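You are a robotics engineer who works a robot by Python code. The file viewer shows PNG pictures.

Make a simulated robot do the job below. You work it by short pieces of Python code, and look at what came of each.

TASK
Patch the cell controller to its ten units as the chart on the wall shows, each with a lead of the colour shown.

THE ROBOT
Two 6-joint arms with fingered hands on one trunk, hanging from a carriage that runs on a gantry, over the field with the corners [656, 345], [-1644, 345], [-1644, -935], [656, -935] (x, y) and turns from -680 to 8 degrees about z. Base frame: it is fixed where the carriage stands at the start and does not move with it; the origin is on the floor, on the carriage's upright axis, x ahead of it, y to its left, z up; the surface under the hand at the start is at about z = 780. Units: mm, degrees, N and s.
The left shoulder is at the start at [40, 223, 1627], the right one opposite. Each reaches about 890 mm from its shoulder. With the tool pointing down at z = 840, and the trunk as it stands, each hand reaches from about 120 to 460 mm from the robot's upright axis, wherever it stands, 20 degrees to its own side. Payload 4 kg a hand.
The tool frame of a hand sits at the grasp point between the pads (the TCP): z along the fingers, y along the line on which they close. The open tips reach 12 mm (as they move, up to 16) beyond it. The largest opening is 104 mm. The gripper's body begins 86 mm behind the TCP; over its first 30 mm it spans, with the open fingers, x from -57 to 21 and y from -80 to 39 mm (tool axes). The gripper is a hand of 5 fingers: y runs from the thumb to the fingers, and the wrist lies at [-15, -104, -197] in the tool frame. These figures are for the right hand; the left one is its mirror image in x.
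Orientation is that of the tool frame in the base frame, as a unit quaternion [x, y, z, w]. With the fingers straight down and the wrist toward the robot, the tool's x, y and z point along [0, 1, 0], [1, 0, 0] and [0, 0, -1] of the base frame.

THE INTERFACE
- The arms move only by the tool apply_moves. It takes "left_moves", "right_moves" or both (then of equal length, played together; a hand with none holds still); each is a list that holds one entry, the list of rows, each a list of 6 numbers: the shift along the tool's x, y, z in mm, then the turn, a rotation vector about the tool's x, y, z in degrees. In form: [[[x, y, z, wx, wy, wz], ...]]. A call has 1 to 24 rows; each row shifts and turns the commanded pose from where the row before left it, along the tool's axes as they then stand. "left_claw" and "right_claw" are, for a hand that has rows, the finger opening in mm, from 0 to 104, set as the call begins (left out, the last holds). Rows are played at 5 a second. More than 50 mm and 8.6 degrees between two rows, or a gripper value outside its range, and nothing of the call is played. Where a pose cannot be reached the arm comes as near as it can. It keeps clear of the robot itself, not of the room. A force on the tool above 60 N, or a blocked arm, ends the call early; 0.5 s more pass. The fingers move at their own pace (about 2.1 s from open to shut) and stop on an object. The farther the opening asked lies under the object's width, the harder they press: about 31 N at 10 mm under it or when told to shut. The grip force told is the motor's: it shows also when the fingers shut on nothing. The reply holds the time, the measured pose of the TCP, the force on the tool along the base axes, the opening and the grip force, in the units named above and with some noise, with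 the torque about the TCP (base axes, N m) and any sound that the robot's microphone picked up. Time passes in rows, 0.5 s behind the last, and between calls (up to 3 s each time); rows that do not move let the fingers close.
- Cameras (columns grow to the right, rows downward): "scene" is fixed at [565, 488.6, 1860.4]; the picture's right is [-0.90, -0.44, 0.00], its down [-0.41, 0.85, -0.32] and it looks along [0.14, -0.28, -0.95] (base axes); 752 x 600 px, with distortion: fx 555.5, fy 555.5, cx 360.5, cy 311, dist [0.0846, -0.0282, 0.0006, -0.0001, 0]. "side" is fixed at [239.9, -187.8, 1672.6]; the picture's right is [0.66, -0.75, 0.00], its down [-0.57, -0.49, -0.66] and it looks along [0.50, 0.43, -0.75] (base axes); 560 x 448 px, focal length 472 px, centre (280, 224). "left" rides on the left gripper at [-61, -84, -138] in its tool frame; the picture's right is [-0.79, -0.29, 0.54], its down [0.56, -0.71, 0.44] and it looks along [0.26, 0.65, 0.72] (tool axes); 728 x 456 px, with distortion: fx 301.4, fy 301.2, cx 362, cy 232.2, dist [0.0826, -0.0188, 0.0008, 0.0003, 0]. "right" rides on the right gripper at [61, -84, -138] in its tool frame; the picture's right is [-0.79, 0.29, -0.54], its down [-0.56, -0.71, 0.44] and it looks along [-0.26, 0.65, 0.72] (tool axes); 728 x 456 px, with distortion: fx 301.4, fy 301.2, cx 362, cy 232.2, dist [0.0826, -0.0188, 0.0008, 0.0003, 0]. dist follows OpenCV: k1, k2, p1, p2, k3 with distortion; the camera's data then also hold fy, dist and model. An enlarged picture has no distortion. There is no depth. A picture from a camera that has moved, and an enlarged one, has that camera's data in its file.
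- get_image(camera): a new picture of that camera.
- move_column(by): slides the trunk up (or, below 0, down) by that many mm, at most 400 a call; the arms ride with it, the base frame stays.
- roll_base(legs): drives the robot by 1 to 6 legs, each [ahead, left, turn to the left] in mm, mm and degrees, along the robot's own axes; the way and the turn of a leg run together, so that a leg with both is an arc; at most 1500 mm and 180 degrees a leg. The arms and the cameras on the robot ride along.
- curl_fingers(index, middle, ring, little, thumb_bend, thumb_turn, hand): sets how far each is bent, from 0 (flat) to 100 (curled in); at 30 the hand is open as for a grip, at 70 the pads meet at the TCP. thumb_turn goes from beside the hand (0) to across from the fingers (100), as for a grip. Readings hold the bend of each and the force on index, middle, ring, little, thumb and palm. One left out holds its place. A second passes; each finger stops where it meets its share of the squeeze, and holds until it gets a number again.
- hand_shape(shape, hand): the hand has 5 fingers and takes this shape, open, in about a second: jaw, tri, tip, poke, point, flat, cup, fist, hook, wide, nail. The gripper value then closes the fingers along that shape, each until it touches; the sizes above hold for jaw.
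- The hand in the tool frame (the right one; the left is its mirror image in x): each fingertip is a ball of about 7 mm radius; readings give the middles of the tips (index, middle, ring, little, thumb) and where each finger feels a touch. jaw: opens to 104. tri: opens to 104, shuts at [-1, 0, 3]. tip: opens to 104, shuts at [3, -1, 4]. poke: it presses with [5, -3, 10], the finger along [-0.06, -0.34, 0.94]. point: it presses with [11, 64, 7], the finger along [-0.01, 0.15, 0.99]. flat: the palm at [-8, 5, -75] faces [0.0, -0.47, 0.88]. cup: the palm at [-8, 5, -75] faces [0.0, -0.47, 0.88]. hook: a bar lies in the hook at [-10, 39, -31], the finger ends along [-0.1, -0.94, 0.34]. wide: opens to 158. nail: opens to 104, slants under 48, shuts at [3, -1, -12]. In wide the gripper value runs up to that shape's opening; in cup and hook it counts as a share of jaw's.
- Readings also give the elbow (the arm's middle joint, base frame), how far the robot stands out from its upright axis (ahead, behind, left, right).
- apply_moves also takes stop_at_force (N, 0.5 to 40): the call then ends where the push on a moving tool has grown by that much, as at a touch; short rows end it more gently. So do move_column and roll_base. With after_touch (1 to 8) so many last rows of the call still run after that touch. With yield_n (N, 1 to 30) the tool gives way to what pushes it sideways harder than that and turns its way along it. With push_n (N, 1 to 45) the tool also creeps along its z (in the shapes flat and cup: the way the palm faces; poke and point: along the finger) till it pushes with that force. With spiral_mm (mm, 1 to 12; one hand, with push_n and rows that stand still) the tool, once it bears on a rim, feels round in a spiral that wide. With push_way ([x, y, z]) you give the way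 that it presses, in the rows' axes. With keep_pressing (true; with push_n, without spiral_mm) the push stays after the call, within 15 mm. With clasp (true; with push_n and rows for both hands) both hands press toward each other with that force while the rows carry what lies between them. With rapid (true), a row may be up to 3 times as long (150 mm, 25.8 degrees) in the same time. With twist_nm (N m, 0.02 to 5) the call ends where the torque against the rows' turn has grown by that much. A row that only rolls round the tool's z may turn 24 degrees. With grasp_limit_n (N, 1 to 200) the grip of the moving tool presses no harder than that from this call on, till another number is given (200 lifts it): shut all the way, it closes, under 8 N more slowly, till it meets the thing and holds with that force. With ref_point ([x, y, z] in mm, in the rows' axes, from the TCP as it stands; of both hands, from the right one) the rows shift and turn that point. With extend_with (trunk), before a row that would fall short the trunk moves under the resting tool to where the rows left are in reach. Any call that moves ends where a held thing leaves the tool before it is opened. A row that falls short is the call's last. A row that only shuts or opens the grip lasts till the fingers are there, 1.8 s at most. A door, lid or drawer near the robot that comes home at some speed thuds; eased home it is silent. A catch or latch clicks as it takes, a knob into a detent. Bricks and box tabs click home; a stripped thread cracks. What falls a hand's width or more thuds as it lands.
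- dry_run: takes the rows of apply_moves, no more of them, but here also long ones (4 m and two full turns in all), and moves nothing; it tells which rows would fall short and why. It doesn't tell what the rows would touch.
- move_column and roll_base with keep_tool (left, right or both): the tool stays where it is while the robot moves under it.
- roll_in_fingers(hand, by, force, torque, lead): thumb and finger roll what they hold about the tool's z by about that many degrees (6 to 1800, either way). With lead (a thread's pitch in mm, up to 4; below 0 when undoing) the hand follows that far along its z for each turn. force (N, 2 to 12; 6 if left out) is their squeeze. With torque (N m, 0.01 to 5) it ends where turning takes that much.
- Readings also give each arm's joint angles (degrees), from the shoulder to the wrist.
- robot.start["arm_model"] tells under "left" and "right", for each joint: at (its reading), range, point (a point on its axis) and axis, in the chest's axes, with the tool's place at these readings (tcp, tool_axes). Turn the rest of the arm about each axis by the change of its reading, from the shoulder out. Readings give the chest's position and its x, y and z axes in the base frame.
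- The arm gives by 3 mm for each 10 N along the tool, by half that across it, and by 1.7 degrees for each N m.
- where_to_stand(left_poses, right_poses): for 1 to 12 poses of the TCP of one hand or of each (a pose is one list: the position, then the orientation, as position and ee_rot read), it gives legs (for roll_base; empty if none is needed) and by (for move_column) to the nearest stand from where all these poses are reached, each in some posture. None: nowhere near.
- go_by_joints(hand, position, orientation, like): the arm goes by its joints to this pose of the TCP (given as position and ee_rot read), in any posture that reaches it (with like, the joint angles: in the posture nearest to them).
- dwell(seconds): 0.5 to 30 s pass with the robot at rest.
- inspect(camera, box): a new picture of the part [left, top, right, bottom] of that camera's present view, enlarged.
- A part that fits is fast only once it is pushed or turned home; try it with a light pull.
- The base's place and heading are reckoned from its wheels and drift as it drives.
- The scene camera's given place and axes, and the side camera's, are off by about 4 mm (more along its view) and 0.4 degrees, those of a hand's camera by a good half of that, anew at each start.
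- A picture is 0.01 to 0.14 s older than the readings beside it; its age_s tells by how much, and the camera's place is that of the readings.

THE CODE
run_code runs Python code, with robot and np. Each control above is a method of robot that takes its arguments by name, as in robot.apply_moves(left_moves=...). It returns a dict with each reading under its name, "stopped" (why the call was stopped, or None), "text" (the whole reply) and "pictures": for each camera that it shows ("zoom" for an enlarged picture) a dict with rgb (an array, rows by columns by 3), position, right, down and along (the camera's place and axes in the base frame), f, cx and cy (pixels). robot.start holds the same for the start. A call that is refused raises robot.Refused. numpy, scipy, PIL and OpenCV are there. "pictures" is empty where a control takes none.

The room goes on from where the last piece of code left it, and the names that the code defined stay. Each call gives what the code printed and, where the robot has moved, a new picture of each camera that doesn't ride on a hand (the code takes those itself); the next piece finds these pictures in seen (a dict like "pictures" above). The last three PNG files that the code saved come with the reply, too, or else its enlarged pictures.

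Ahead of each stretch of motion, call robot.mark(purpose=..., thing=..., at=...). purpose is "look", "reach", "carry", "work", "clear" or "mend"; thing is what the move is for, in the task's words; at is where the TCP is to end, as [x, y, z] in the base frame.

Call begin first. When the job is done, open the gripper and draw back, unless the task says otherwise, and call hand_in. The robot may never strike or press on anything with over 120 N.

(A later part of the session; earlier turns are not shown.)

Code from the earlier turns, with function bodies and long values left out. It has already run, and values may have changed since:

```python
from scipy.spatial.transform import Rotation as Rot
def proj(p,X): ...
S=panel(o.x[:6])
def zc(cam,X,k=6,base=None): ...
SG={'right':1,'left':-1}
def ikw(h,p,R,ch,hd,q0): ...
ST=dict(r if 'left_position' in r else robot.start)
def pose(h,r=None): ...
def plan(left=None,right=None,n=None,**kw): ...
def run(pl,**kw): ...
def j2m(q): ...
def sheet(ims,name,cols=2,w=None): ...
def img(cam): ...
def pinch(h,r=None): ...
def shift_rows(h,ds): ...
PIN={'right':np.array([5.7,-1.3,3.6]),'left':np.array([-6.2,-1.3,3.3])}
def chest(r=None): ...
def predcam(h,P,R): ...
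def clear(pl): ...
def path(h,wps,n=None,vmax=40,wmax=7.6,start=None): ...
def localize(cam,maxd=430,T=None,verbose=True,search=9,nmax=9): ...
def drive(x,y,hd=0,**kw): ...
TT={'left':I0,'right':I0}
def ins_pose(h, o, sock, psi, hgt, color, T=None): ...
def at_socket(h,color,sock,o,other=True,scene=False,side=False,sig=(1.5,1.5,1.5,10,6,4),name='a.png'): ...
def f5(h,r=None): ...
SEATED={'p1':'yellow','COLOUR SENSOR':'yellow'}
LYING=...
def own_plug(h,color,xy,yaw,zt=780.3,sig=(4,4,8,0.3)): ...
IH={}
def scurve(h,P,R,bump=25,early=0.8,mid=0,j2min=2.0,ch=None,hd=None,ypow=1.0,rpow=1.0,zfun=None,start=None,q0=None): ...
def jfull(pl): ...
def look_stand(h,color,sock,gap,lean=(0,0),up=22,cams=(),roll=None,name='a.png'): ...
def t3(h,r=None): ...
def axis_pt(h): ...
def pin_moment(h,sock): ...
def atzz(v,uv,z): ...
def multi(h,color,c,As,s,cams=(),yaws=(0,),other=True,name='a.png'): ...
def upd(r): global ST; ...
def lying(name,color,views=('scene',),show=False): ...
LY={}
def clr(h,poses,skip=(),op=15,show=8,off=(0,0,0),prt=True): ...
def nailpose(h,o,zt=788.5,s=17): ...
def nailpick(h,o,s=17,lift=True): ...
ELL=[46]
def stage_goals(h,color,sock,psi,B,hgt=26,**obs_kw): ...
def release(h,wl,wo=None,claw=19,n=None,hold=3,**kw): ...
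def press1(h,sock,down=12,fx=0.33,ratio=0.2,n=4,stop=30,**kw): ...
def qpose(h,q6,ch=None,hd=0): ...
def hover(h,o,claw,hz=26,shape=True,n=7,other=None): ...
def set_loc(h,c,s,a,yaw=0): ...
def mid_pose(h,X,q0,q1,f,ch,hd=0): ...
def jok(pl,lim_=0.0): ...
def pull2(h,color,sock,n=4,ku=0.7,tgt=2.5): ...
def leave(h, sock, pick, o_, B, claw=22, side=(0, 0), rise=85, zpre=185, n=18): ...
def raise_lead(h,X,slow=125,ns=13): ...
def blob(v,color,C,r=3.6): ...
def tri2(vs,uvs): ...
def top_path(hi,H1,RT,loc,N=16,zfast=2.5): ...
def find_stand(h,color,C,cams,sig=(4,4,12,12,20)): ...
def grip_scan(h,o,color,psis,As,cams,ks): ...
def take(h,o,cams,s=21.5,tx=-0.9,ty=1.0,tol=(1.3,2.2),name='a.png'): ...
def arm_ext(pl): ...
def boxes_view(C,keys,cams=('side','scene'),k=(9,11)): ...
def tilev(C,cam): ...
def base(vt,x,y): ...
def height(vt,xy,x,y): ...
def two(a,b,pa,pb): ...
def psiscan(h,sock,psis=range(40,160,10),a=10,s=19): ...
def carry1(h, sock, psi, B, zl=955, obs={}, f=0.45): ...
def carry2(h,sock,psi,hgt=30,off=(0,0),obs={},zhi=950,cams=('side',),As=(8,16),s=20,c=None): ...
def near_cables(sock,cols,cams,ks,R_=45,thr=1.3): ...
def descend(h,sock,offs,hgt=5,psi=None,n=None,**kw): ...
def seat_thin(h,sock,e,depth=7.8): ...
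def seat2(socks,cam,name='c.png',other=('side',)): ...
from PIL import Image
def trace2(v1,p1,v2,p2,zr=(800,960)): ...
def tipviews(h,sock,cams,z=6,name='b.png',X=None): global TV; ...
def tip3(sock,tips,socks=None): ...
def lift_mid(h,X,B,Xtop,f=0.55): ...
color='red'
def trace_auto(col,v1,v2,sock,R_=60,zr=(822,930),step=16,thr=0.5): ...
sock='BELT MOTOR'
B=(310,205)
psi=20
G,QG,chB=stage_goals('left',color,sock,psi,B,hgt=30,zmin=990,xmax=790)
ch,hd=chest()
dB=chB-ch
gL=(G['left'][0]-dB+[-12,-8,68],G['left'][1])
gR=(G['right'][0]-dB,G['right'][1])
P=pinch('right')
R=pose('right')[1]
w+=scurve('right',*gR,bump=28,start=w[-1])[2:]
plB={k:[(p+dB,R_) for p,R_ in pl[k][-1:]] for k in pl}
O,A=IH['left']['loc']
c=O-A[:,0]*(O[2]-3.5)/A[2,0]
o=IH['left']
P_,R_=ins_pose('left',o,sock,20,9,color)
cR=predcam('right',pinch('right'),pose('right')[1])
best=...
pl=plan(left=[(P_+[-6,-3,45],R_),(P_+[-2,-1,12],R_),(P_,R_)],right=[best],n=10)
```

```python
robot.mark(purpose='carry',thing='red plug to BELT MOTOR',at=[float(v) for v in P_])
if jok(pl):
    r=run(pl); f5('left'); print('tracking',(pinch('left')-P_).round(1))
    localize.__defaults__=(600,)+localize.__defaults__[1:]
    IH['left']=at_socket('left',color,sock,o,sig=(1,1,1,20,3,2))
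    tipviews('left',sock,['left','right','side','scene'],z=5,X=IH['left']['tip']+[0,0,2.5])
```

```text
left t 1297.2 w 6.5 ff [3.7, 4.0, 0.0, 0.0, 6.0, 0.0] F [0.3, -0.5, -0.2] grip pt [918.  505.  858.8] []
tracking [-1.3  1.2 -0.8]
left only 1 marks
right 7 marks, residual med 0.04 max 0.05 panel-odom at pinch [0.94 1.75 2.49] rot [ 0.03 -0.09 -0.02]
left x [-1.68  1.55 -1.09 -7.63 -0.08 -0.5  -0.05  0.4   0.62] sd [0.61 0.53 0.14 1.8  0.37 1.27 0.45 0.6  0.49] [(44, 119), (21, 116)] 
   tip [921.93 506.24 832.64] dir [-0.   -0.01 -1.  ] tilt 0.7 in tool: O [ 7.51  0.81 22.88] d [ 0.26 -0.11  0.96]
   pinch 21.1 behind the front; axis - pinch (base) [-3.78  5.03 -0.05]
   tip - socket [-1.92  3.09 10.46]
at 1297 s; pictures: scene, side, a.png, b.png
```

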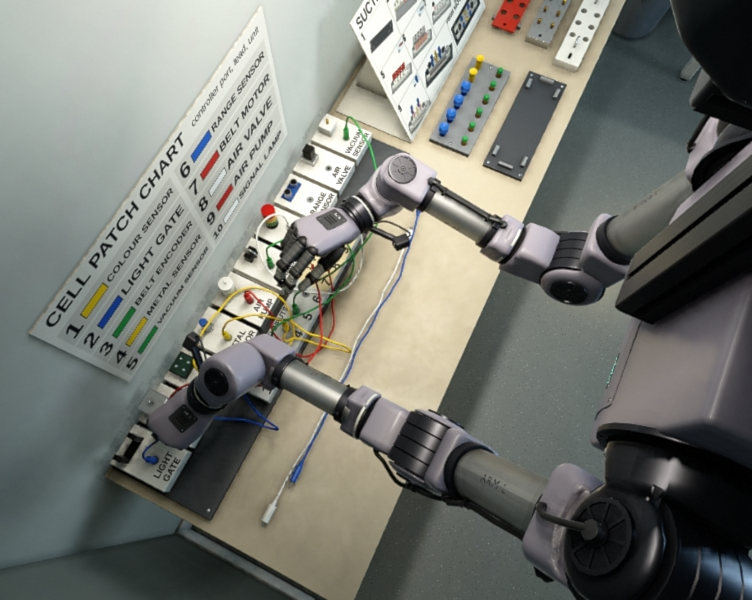

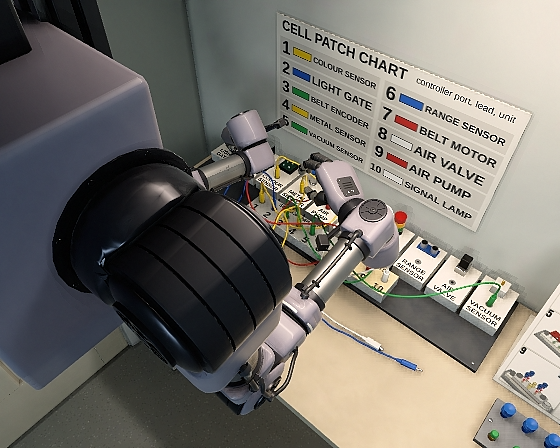

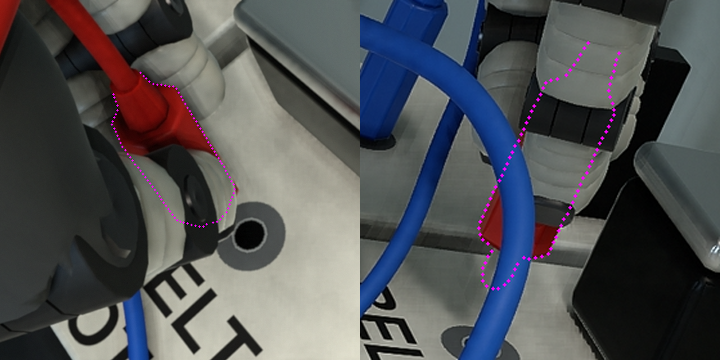

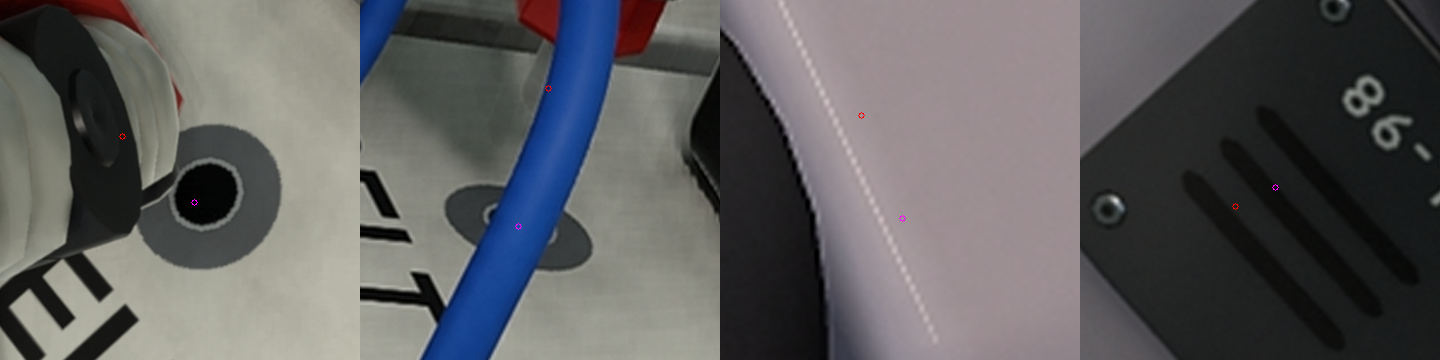

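```python
def fixT(h,sock,uv,i=0):
    v,M=TV[i]; u=np.linalg.solve(M[:,:2],np.array(uv,float)-[360*i,0]-M[:,2]); X=atzz(v,u,S[sock][2]); d=S[sock]-X
    TT[h]=(TT[h][0],TT[h][1]+d); print('T shifted by',d.round(2))
fixT('left',sock,(207,193))
IH['left']=at_socket('left',color,sock,o,sig=(0.8,0.8,0.8,20,2,2))
tipviews('left',sock,['left','right'],z=5,X=IH['left']['tip']+[0,0,2.5]); t3('left'); print(axis_pt('left'))
```

```text
T shifted by [-1.53  0.25  0.  ]
left only 1 marks
right 7 marks, residual med 0.02 max 0.04 panel-odom at pinch [0.77 1.55 2.76] rot [ 0.01 -0.08 -0.03]
left x [-1.85  0.57 -0.66 -7.04 -1.47 -4.09  0.49  0.31  1.07] sd [0.5  0.39 0.15 2.1  0.44 0.51 0.44 0.59 0.45] [(41, 129), (20, 118)] 
   tip [921.03 503.55 833.35] dir [-0.   -0.08 -1.  ] tilt 4.5 in tool: O [ 6.6  -1.22 22.69] d [ 0.23 -0.17  0.96]
   pinch 20.6 behind the front; axis - pinch (base) [-3.73  4.2  -0.32]
   tip - socket [-2.82  0.4  11.16]
   tips [[-5.9, 9.5, 5.1], [9.4, 9.1, 4.3], [-0.3, -10.0, 2.2]] touch [[-3.2, 5.6, 2.4], [6.3, 6.4, 5.7], [1.1, -5.1, 3.1]] tq [0.01, 0.02, 0.02]
[1.75 1.8  3.87]
at 1297 s; pictures: a.png, b.png
```

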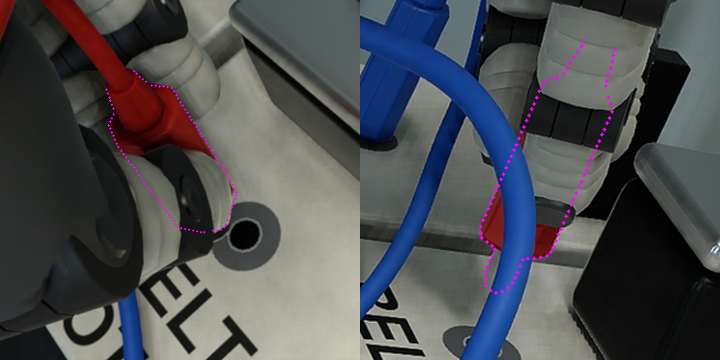

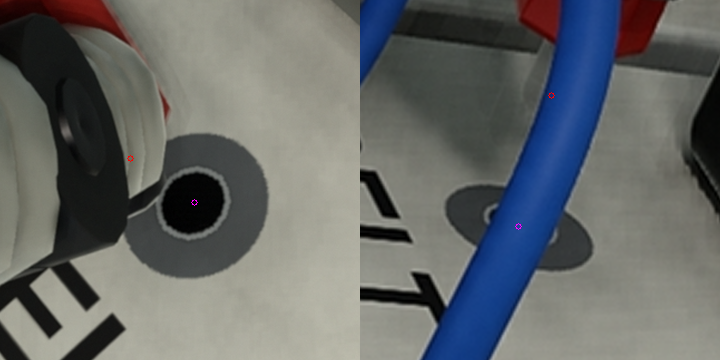

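```python
e=np.array([-3.0,1.9,10.8]); z0=pinch('left')
robot.mark(purpose='work',thing='red plug into BELT MOTOR',at=[float(v) for v in z0-e-[0,0,4]])
rows=[[-e[0],-e[1],-4.5],[0,0,-3.5]]+[[0,0,-1.6]]*4
r=upd(robot.apply_moves(left_moves=shift_rows('left',rows),stop_at_force=2.5)); f5('left'); t3('left'); print('moved',(pinch('left')-z0).round(1))
tipviews('left',sock,['left','right'],z=5)
```

```text
left t 1299.2 w 8.3 ff [1.6, 2.4, 0.0, 0.0, 3.1, 0.0] F [0.1, 0.2, 1.7] grip pt [921.3 502.5 846.7] ["stopped in row 6 (left hand): the force on the tool changed by as much as was asked; the commanded pose now lies on the row's line, as far along as the tool got"]
   tips [[-5.7, 9.9, 3.1], [10.4, 7.9, 4.3], [0.1, -12.6, 4.2]] touch [[-2.5, 6.0, 2.5], [5.8, 5.2, 5.4], [1.3, -7.2, 4.3]] tq [-0.04, 0.01, -0.01]
moved [  3.3  -2.5 -12.1]
at 1299 s; pictures: scene, side, b.png
```

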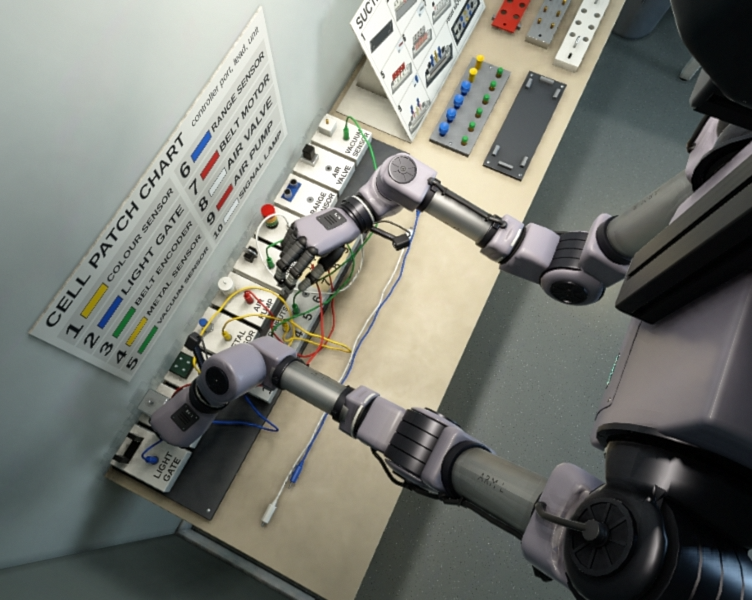

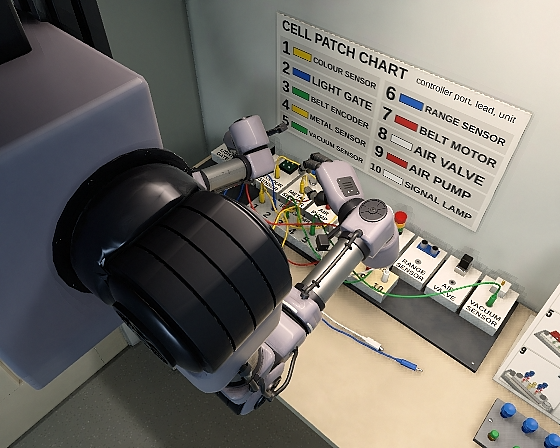

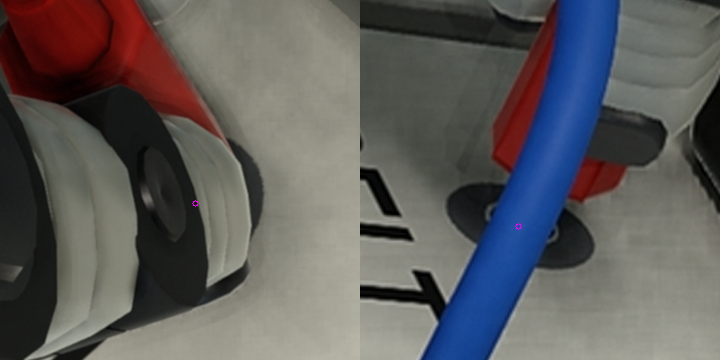

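```python
o=look_stand('left',color,sock,7.5,up=21)
o2=at_socket('left',color,sock,IH['left'],sig=(1.5,1.2,1.2,20,3,3),name='b.png')
```

```text
BELT MOTOR gap 8.0 lean (x,y) [-2.1 -3.9] roll 74 sd [0.56 0.42 0.78] [(17, 114), (20, 108)]
   plug axis - grip centre [0.  0.4 1.8] in tool [-0.4  0.6 -1.7]
left only 1 marks
right 9 marks, residual med 0.02 max 0.05 panel-odom at pinch [0.77 1.53 2.69] rot [-0.01 -0.07 -0.02]
left x [ 0.34 -1.82 -1.03 -3.26  1.13  2.87  0.72 -0.1   0.57] sd [0.67 0.71 0.12 2.69 0.5  2.07 0.45 0.6  0.52] [(26, 121), (19, 116)] 
   tip [922.94 500.5  820.46] dir [-0.01 -0.03 -1.  ] tilt 1.6 in tool: O [ 7.83 -2.38 22.5 ] d [ 0.26 -0.13  0.96]
   pinch 20.9 behind the front; axis - pinch (base) [-4.48  3.38 -0.04]
   tip - socket [-0.91 -2.65 -1.73]
at 1299 s; pictures: a.png, b.png
```

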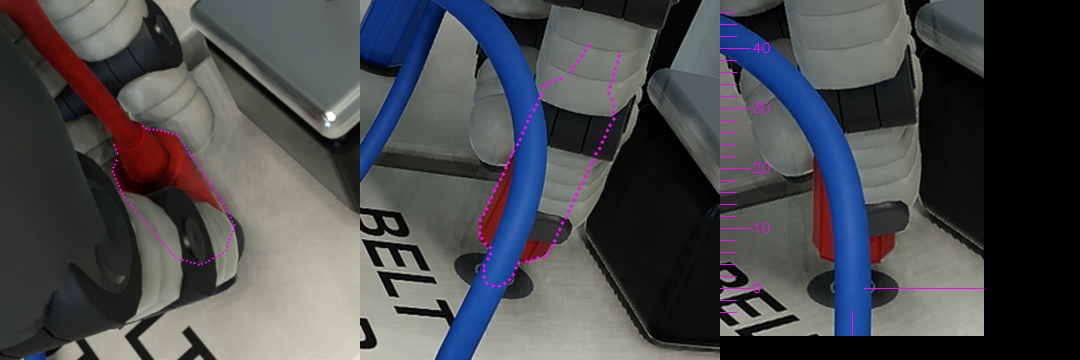

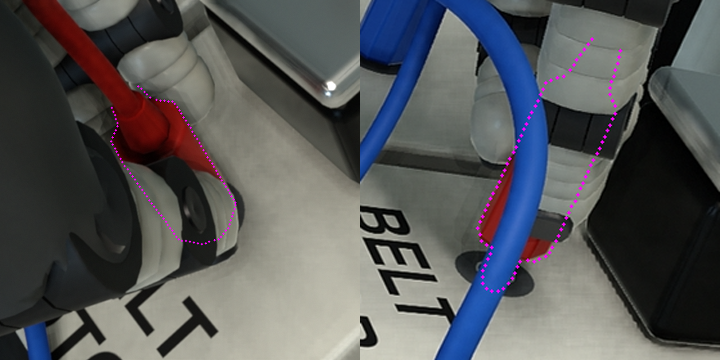

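```python
robot.mark(purpose='work',thing='press red plug home in BELT MOTOR',at=[float(v) for v in pose('left')[0]-[0,0,8]])
r=upd(robot.curl_fingers(hand='left',index=71,middle=71.5,thumb_bend=71.1,thumb_turn=100)); f5('left'); t3('left'); print(pin_moment('left',sock))
r=upd(robot.apply_moves(left_moves=shift_rows('left',[[0,0.3,-0.8]]*4),right_moves=shift_rows('right',[[4,-1,1],[9,-2,2],[9,-2,2],[4,-1,1]]))); f5('left'); t3('left'); print(pin_moment('left',sock))
o=look_stand('left',color,sock,6.5,up=21)
```

```text
left t 1300.5 w 5.4 ff [6.5, 8.9, 0.1, 0.0, 10.7, 0.0] F [-0.9, 2.0, 0.7] grip pt [920.1 503.2 846.6] []
   tips [[-5.1, 5.5, 2.8], [9.7, 6.2, 2.8], [-0.5, -15.4, 4.2]] touch [[-3.5, 0.8, 2.5], [5.6, 2.9, 9.0], [1.1, -10.3, 3.5]] tq [0.08, -0.04, -0.03]
(array([ 11.17, -72.93]), array([2.35, 0.36, 0.  ]))
  left t 1301.8 w 4.6 ff [10.9, 11.4, 0.0, 0.0, 22.3, 0.0] F [-1.1, -1.0, 4.8] grip pt [921.8 502.3 846.2] []
   tips [[-5.7, 8.6, 3.9], [10.0, 10.2, 3.6], [1.5, -8.4, 2.0]] touch [[-2.3, 5.8, 2.9], [5.8, 7.3, 5.9], [0.7, -5.3, 3.5]] tq [-0.02, -0.01, 0.06]
(array([ -0.99, -48.77]), array([ 1.56, -0.03,  0.  ]))
   BELT MOTOR gap 7.2 lean (x,y) [-0.8  1.7] roll 75 sd [0.48 0.27 0.87] [(25, 123), (24, 118)]
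   plug axis - grip centre [0.1 3.8 1.6] in tool [ 0.9  3.7 -1.5]
at 1302 s; pictures: scene, side, a.png
```

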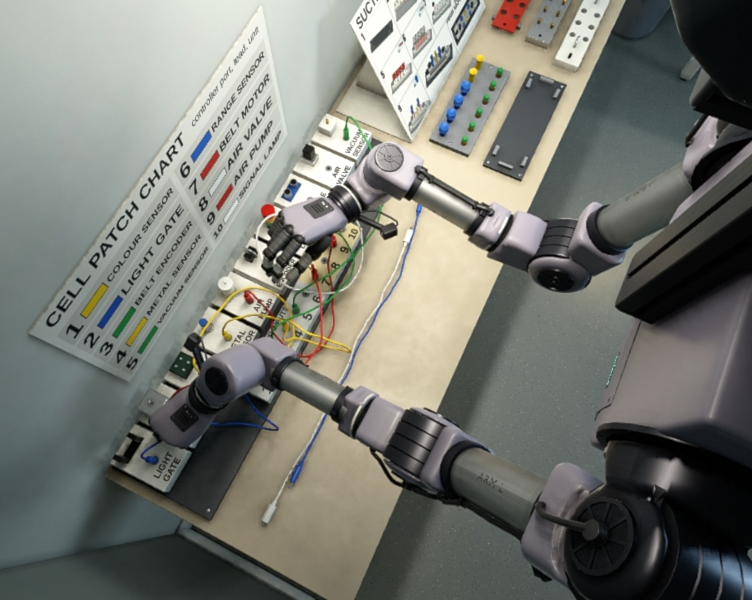

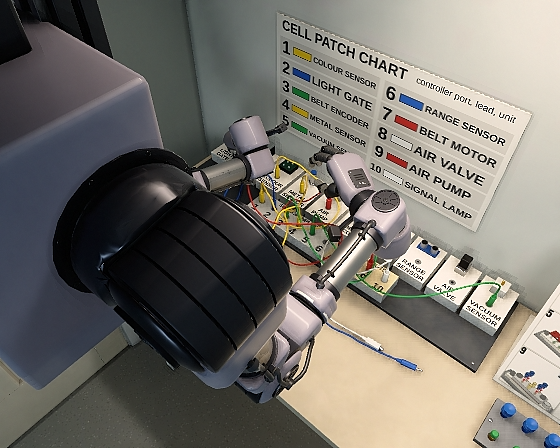

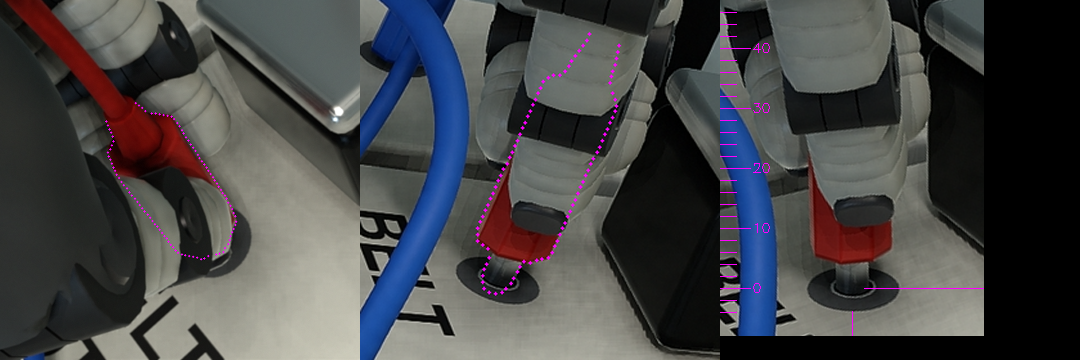

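```python
ok=press1('left',sock,7,fx=.22,ratio=.12,n=4); print(ok)
o=look_stand('left',color,sock,3.5,up=21)
```

```text
left t 1303.0 w 4.5 ff [11.6, 12.2, 0.0, 0.0, 23.0, 0.0] F [1.4, -0.5, 10.1] grip pt [921.4 503.3 841.7] []
   tips [[-5.7, 8.6, 3.9], [10.0, 10.2, 3.6], [1.5, -8.4, 2.0]] touch [[-3.4, 5.7, 2.1], [5.6, 7.5, 5.5], [1.5, -4.6, 2.9]] tq [0.04, -0.01, -0.04]
   side [-1.2  0.8  0. ]
False
   BELT MOTOR gap 3.9 lean (x,y) [-1.4  4.1] roll 79 sd [0.42 0.28 0.48] [(33, 130), (7, 122)]
   plug axis - grip centre [0.1 3.5 2.7] in tool [ 0.4  3.6 -2.6]
at 1303 s; pictures: scene, side, a.png
```

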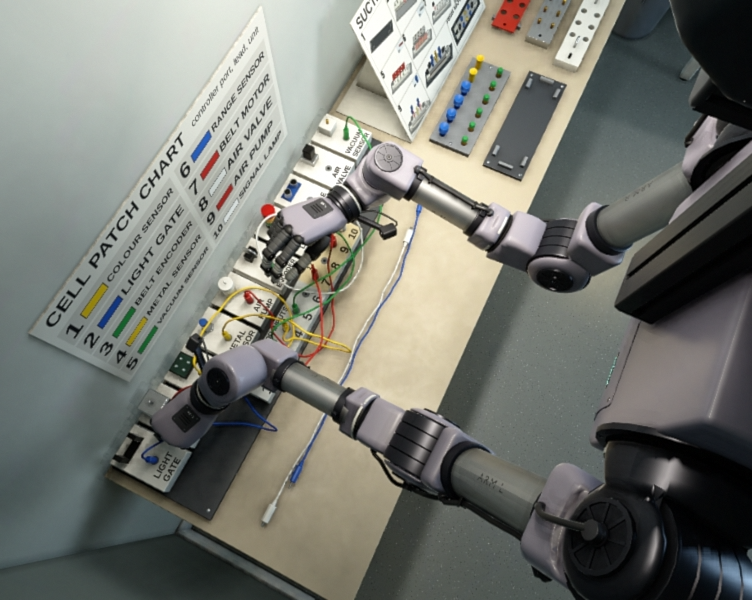

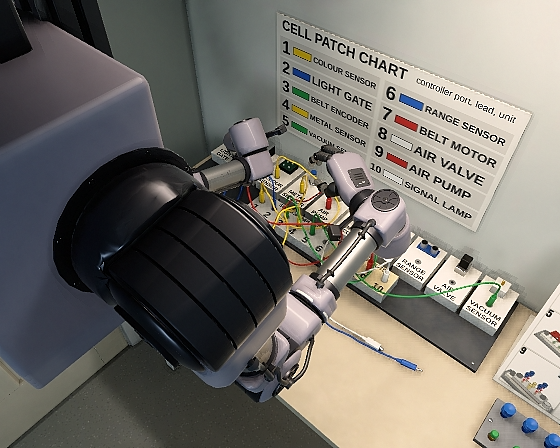

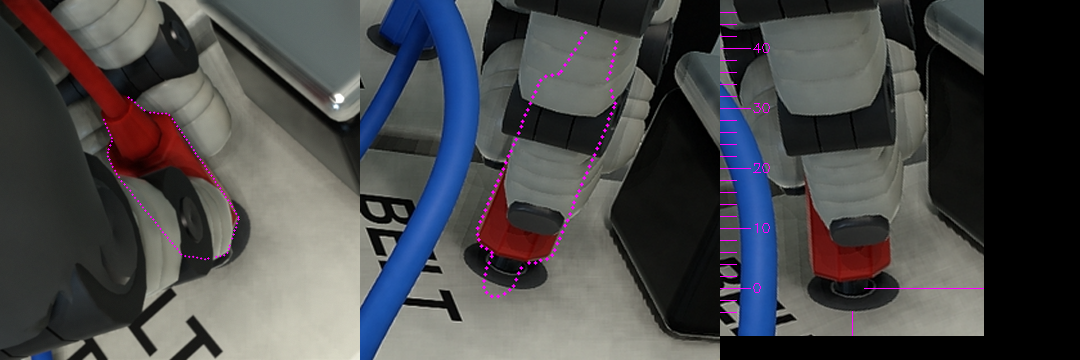

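```python
ok=press1('left',sock,7,fx=.2,ratio=.25,n=4); print(ok)
o=look_stand('left',color,sock,0.8,up=21)
```

```text
left t 1304.2 w 4.5 ff [12.3, 13.4, 0.0, 0.0, 23.4, 0.1] F [1.0, 0.6, 15.1] grip pt [922.2 501.4 837. ] ['heard: snap']
   tips [[-5.7, 8.6, 3.9], [10.0, 10.2, 3.6], [1.5, -8.4, 2.0]] touch [[-4.0, 5.4, 3.3], [5.7, 7.0, 6.7], [1.1, -5.3, 3.1]] tq [0.04, -0.01, -0.03]
   side [-0.6 -1.1  0. ]
True
   BELT MOTOR gap 0.6 lean (x,y) [-1.9 -0.4] roll 77 sd [0.48 0.3  0.95] [(27, 121), (14, 117)]
   plug axis - grip centre [-0.8  3.6  4.2] in tool [ 0.8  3.5 -4.2]
at 1304 s; pictures: scene, side, a.png
```

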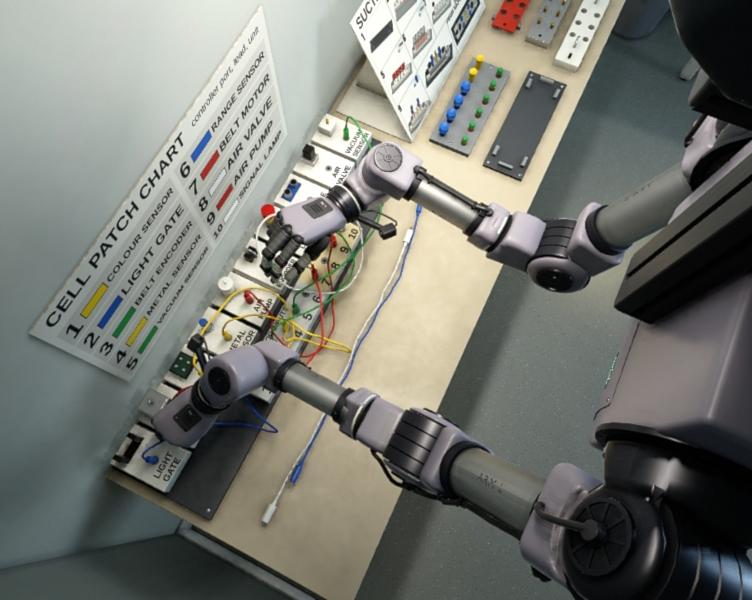

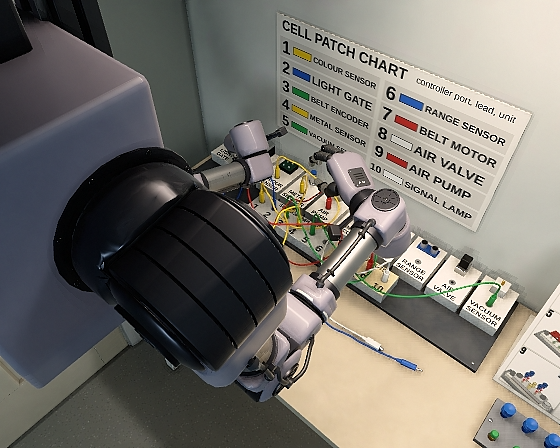

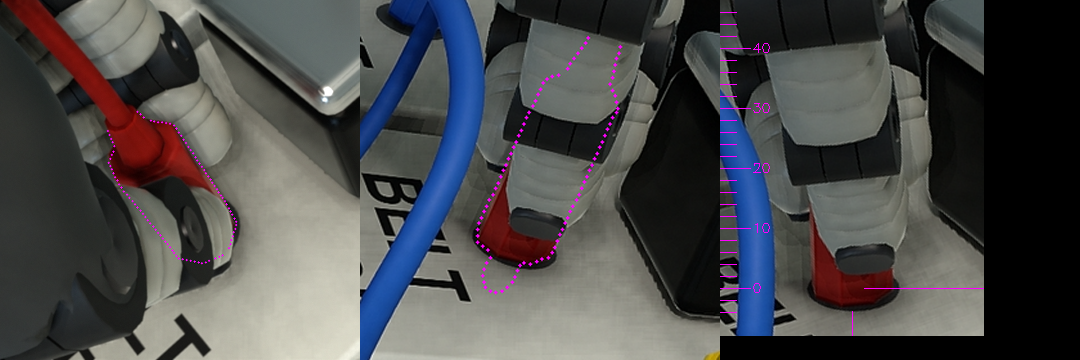

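```python
f=pull2('left',color,sock,tgt=1.8,ku=0.62); o=look_stand('left',color,sock,0.3,up=21)
SEATED[sock]='red'; HOLD=set()
LY['L4r']=lying('L4r','blue'); o_=LY['L4r']; B=(212,120)
pl,Pn=leave('left',sock,'right',o_,B,side=(-4,0),rise=105,zpre=195)
ch=chest()[0]; dB=np.array([B[0]-ch[0],B[1]-ch[1],0]); print([(k,(pl[k][-1][0]+dB).round(0)) for k in pl])
```

```text
left t 1305.3 w 4.6 ff [11.7, 12.4, 0.1, 0.1, 19.6, 0.1] F [3.0, 0.8, -1.3] grip pt [921.3 501.7 839.7] []
   BELT MOTOR gap 0.3 lean (x,y) [-2.9  2.3] roll 73 sd [0.44 0.26 0.77] [(32, 124), (13, 119)]
   plug axis - grip centre [-0.2  4.3  1.1] in tool [ 1.5  4.1 -1.1]
L4r front [ 719.4 -125.2] yaw -76.2 [(31, 71)]
pick [ 716. -107.  772.] [  5  -1  77  11 -45 -19] e0 j10
  left 21 rows; end q [-17.  11. 128.  36. -76.  -6.] j2 margin 2.2 err 0.0 min|q6| 55 max joint step 9 row max 40 mm 6.6 deg
  right 21 rows; end q [  7.  -3. 111.   6. -80. -13.] j2 margin 3.9 err 0.0 min|q6| 66 max joint step 4 row max 13 mm 3.5 deg
  left lowest 834 lowest over panel 834 max x 943 y 367..558
  right lowest 960 lowest over panel 960 max x 883 y -110..244
  hands apart 123; pinch distance max 454
   left clear: dMOT/iDIP 5 @0
   right clear: >25
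   left [[929, 498, 842], [926, 498, 859], [920, 497, 952], [860, 473, 970], [805, 451, 972], [750, 429, 964], [696, 407, 950]]
   right [[829, 230, 1009], [827, 191, 1009], [824, 153, 1006], [822, 114, 1001], [820, 75, 993], [818, 36, 983], [816, -2, 973]]
[('left', array([573., 318., 943.])), ('right', array([ 719., -112.,  971.]))]
at 1305 s; pictures: scene, side, a.png
```

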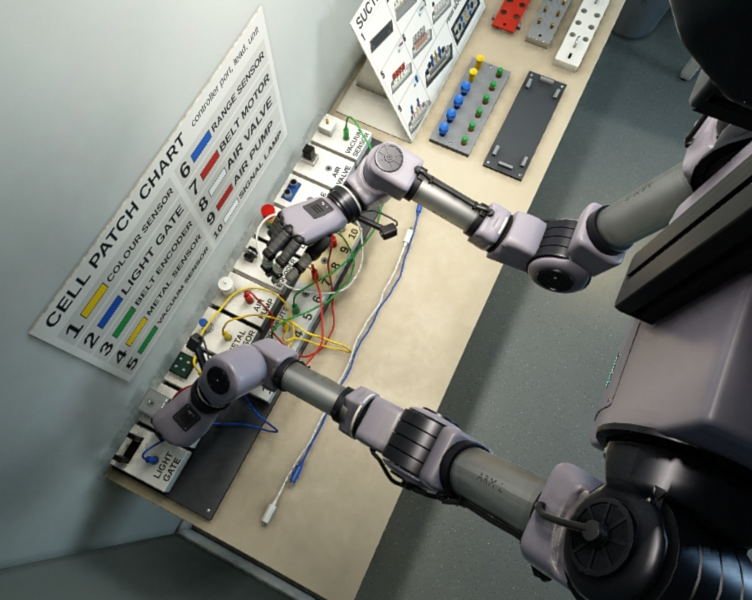

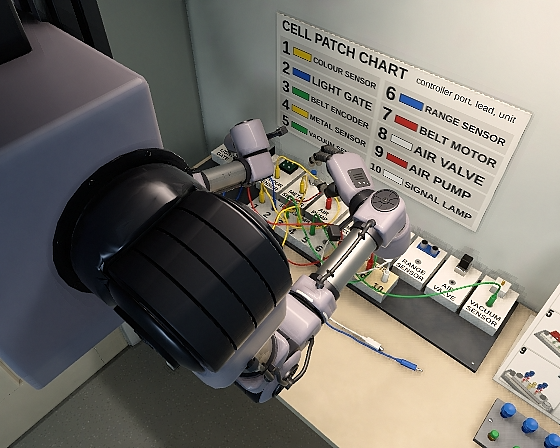

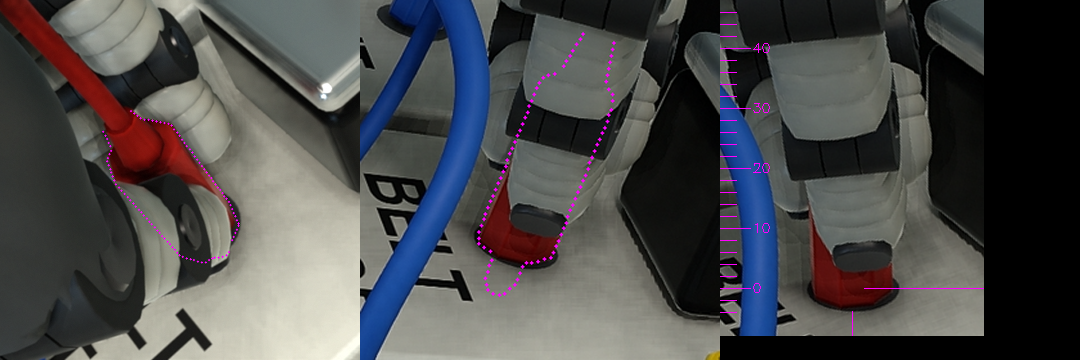

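```python
P=pinch('left'); R=pose('left')[1]
pl1={'left':[pose('left')]*3+path('left',[(P+[-2,0,14],R),(P+[-4,0,45],R),(P+[-6,0,110],R)],n=8)}
Pr,Rr=pinch('right'),pose('right')[1]; gRr=(Pn+[0,0,195]-dB,nailpose('right',o_)[1]); wr=path('right',scurve('right',*gRr,bump=12),n=23); pl1['right']=wr[:11]
robot.mark(purpose='clear',thing='red plug in BELT MOTOR',at=[float(v) for v in pl['left'][-1][0]])
r=run(pl1,left_claw=23); f5('left')
v=zc('scene',np.array([890,500,900.]),4); Image.fromarray(v['rgb']).save('a.png'); Image.fromarray(img('left')['rgb']).save('b.png')
```

```text
left t 1308.0 w 23.6 ff [0.0, 0.1, 0.0, 0.0, 0.0, 0.1] F [-0.2, -0.3, 0.1] grip pt [913.6 501.  950.1] []
at 1308 s; pictures: scene, side, a.png, b.png
```

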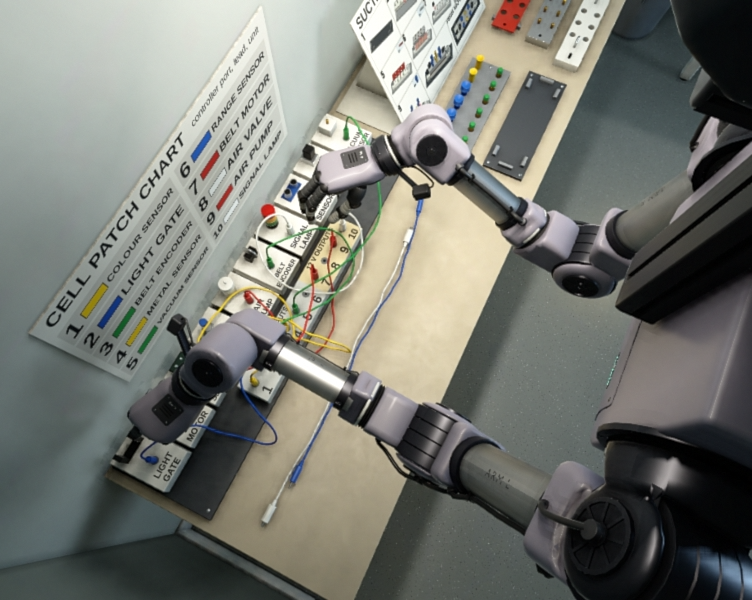

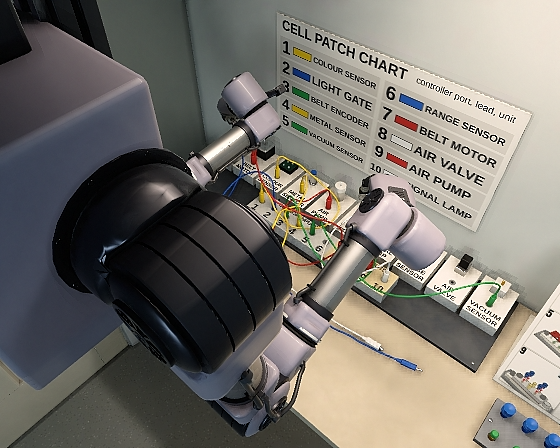

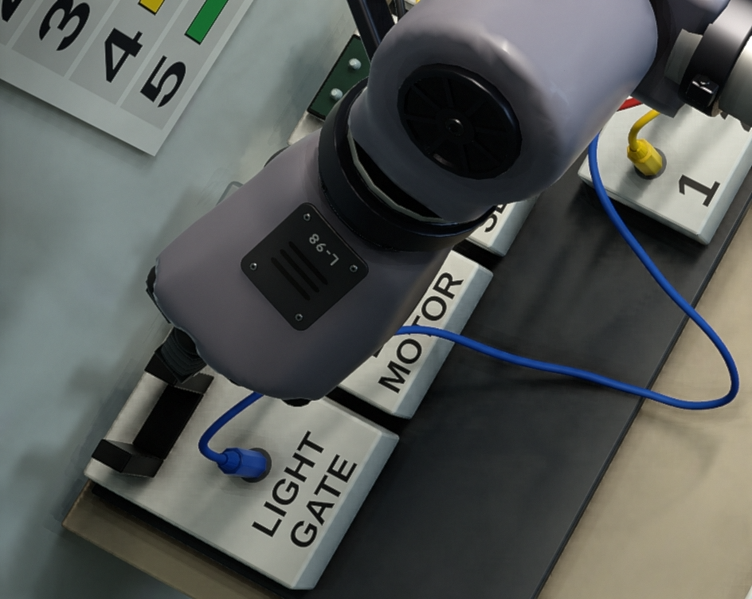

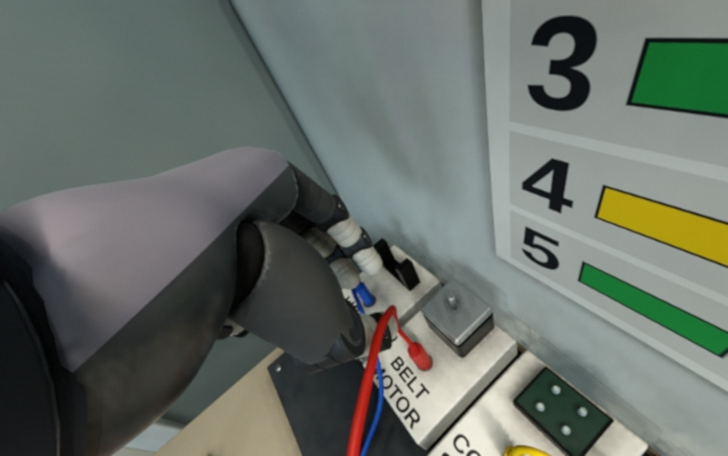

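```python
P=pinch('left'); R=pose('left')[1]; gw=qpose('left',[-17,10,125,36,-73,-9]); gw=(gw[0]+[0,0,30],gw[1])
w=[(P+[-18,3,8],R),(P+[-45,4,22],R)]; w+=scurve('left',*gw,bump=20,start=w[-1])[2:]
pl=plan(left=w,right=scurve('right',*gRr,bump=3),n=15); jfull(pl); clear(pl)
if jok(pl):
    r=run(pl,left_claw=50); f5('left'); f5('right')
    if not r['stopped'] and np.linalg.norm(r['left_force'])<2.0:
        robot.mark(purpose='reach',thing='blue lead (6), right plug',at=[float(v) for v in Pn])
        r=drive(*B); f5('left'); f5('right')
for h_ in SG: TT[h_]=localize(h_,T=TT[h_]) or TT[h_]
color='blue'; h='right'
o=lying('L4r','blue',views=('right',)); sheet(o['ov'],'a.png',2)
seat2(['p7'],'right')
```

```text
left 15 rows; end q [-16.  11. 130.  36. -77.  -5.] j2 margin 1.3 err 0.0 min|q6| 73 max joint step 10 row max 35 mm 7.2 deg
  right 15 rows; end q [  7.  -3. 111.   7. -80. -13.] j2 margin 6.6 err 0.0 min|q6| 70 max joint step 3 row max 10 mm 2.6 deg
  left lowest 941 lowest over panel 952 max x 918 y 369..559
  right lowest 960 lowest over panel 960 max x 869 y -110..123
  hands apart 266; pinch distance max 454
  left t 1311.6 w 49.3 ff [0.0, 0.1, 0.1, 0.0, 0.1, 0.1] F [0.0, 0.3, -0.3] grip pt [670.9 404.8 944.1] []
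  right t 1311.6 w 25.3 ff [0.0, 0.0, 0.0, 0.0, 0.0, 0.0] F [-0.3, 0.4, 0.1] grip pt [817.9 -31.  967.1] []
  left t 1313.1 w 49.3 ff [0.0, 0.0, 0.1, 0.1, 0.0, 0.0] F [-0.1, -0.4, -0.5] grip pt [574.2 317.1 945.2] []
  right t 1313.1 w 25.3 ff [0.0, 0.0, 0.1, 0.0, 0.1, 0.0] F [-0.5, 0.4, 0.0] grip pt [ 720.3 -117.3  966.3] []
right 13 marks, residual med 0.04 max 0.13 panel-odom at pinch [ 0.31  0.02 -0.16] rot [ 0.01  0.01 -0.06]
left 9 marks, residual med 0.02 max 0.15 panel-odom at pinch [-0.38  0.6   2.72] rot [ 0.05 -0.01 -0.11]
L4r front [ 719.4 -123.5] yaw -76.0 [(119, 123)]
   p7 gap 0.4 lean (x,y) [ 0.1 -0.5] roll -5 sd [0.3  0.32 0.32] [(81, 133), (18, 46)]
at 1313 s; pictures: scene, side, a.png, c.png
```

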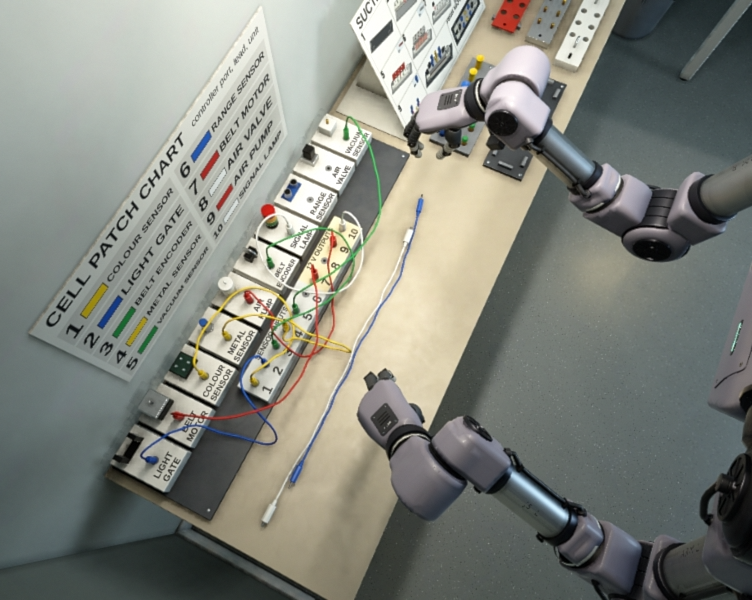

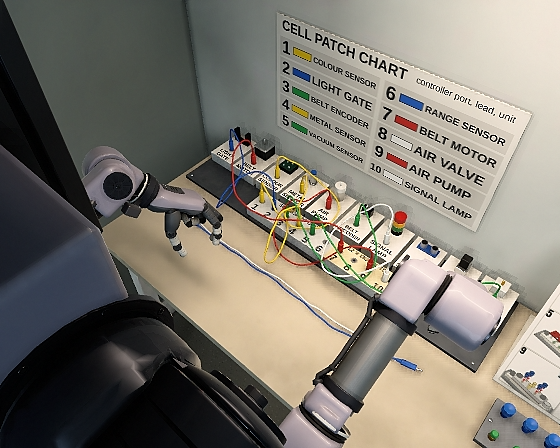

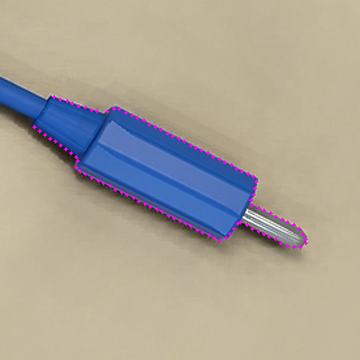

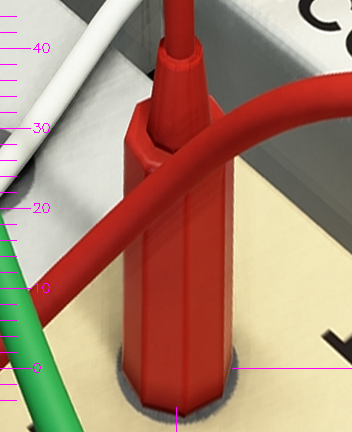

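```python
robot.mark(purpose='reach',thing='blue lead (6), right plug',at=[float(v) for v in nailpose('right',o)[0]])
r=hover('right',o,21,n=9)
oo=own_plug('right',color,o['O'][:2],o['yaw']); sheet(oo['ov'],'a.png',2)
```

```text
right 9 rows; end q [  4.  -2.  83.   9. -50. -18.] j2 margin 9.1 err 0.0 min|q6| 50 max joint step 4 row max 21 mm 0.0 deg
  right bend [72.0, 93.0, 95.0, 96.0, 50.0, 100.0] tips [7.4, 16.0, -11.9] [1.2, -19.1, -13.4] ff 0.1 0.0 w 21.5 grip 0.0 F [0.1, -0.1, 0.7] touch [] tipsw [[732.2, -100.9, 814.0], [699.5, -115.2, 814.4]] 
right own view: front [ 720.39 -124.8   785.94] mid [ 716.42 -108.27] yaw -76.5 sd [0.18 0.11 0.21 0.28] [(64, 190)]
at 1317 s; pictures: scene, side, a.png
```

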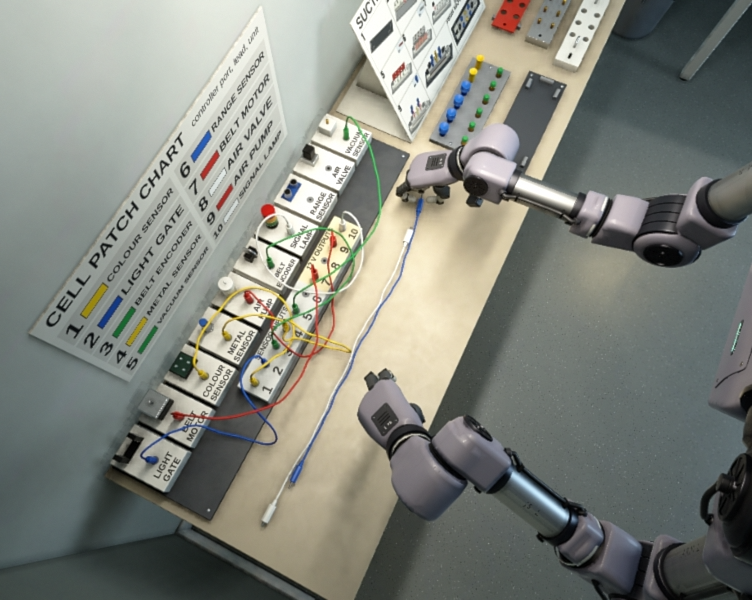

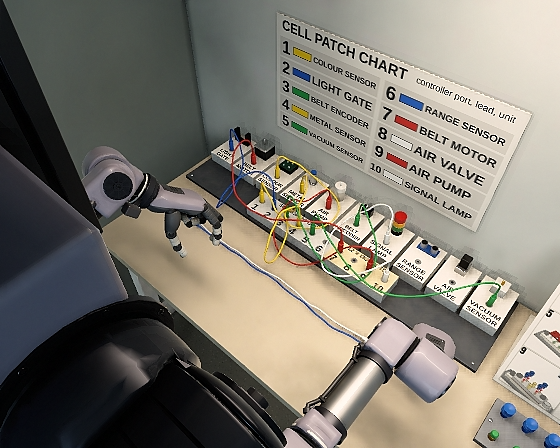

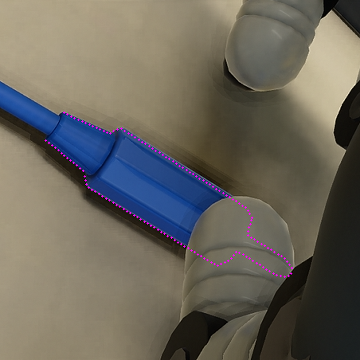

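```python
r=nailpick('right',oo)
v=zc('right',pinch('right'),3); Image.fromarray(v['rgb']).save('a.png')
LYING.pop('L4l',None); LYING.pop('L4r',None); HOLD=set(); ELL[0]=46
B=(160,255); pl=lift_mid('right',[690,30,1100],B,[B[0]+478,B[1]+30,1378])
```

```text
right bend [72.0, 93.0, 95.0, 96.0, 50.0, 100.0] tips [7.4, 16.0, -11.9] [1.2, -19.1, -13.4] ff 0.0 0.1 w 21.5 grip 0.1 F [-0.5, -0.2, 0.2] touch [] tipsw [[733.3, -99.5, 791.7], [700.6, -113.8, 792.1]] 
  right bend [72.0, 93.0, 95.0, 96.0, 50.0, 100.0] tips [7.4, 16.0, -11.9] [1.2, -19.1, -13.4] ff 0.0 0.1 w 21.5 grip 0.0 F [0.2, 0.6, 0.1] touch [] tipsw [[733.7, -100.5, 788.6], [701.0, -114.8, 789.0]] 
  right bend [75.0, 100.0, 100.0, 100.0, 50.0, 100.0] tips [7.7, 7.2, -12.5] [0.1, -12.9, -13.2] ff 4.2 5.1 w 8.4 grip 5.8 F [-1.5, 0.3, 3.0] touch [[5.9, 2.7, -13.3], [0.9, -7.6, -12.8]] tipsw [[724.7, -102.2, 787.1], [707.0, -114.3, 787.1]] 
  right bend [75.0, 100.0, 100.0, 100.0, 50.0, 100.0] tips [7.7, 7.2, -12.5] [0.1, -12.9, -13.2] ff 3.5 3.3 w 7.3 grip 4.5 F [0.0, 0.5, 0.0] touch [[5.2, 2.6, -11.4], [1.4, -8.4, -12.4]] tipsw [[724.4, -100.5, 802.8], [706.6, -112.7, 802.9]] 
top right [ 48.  -6.  90.  84. -87. -28.] j2 14.7 pinch [ 730.  295. 1329.] hang [ 638.  285. 1378.] pin dir [ 0.97 -0.03 -0.25] index side [-0.97  0.03  0.25] z [-0.12  0.82 -0.55] wrist [ 753.  126. 1355.] cost 0.1
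  right 10 rows; end q [  0.  -0. 129.  50. -70. -24.] j2 margin 9.2 err 0.0 min|q6| 50 max joint step 8 row max 38 mm 5.4 deg
[[716, -97, 804], [713, -82, 839], [710, -67, 874], [707, -52, 908], [704, -37, 943], [701, -22, 978], [698, -7, 1013], [695, 8, 1048], [692, 23, 1083], [690, 30, 1100]]
at 1322 s; pictures: scene, side, a.png
```

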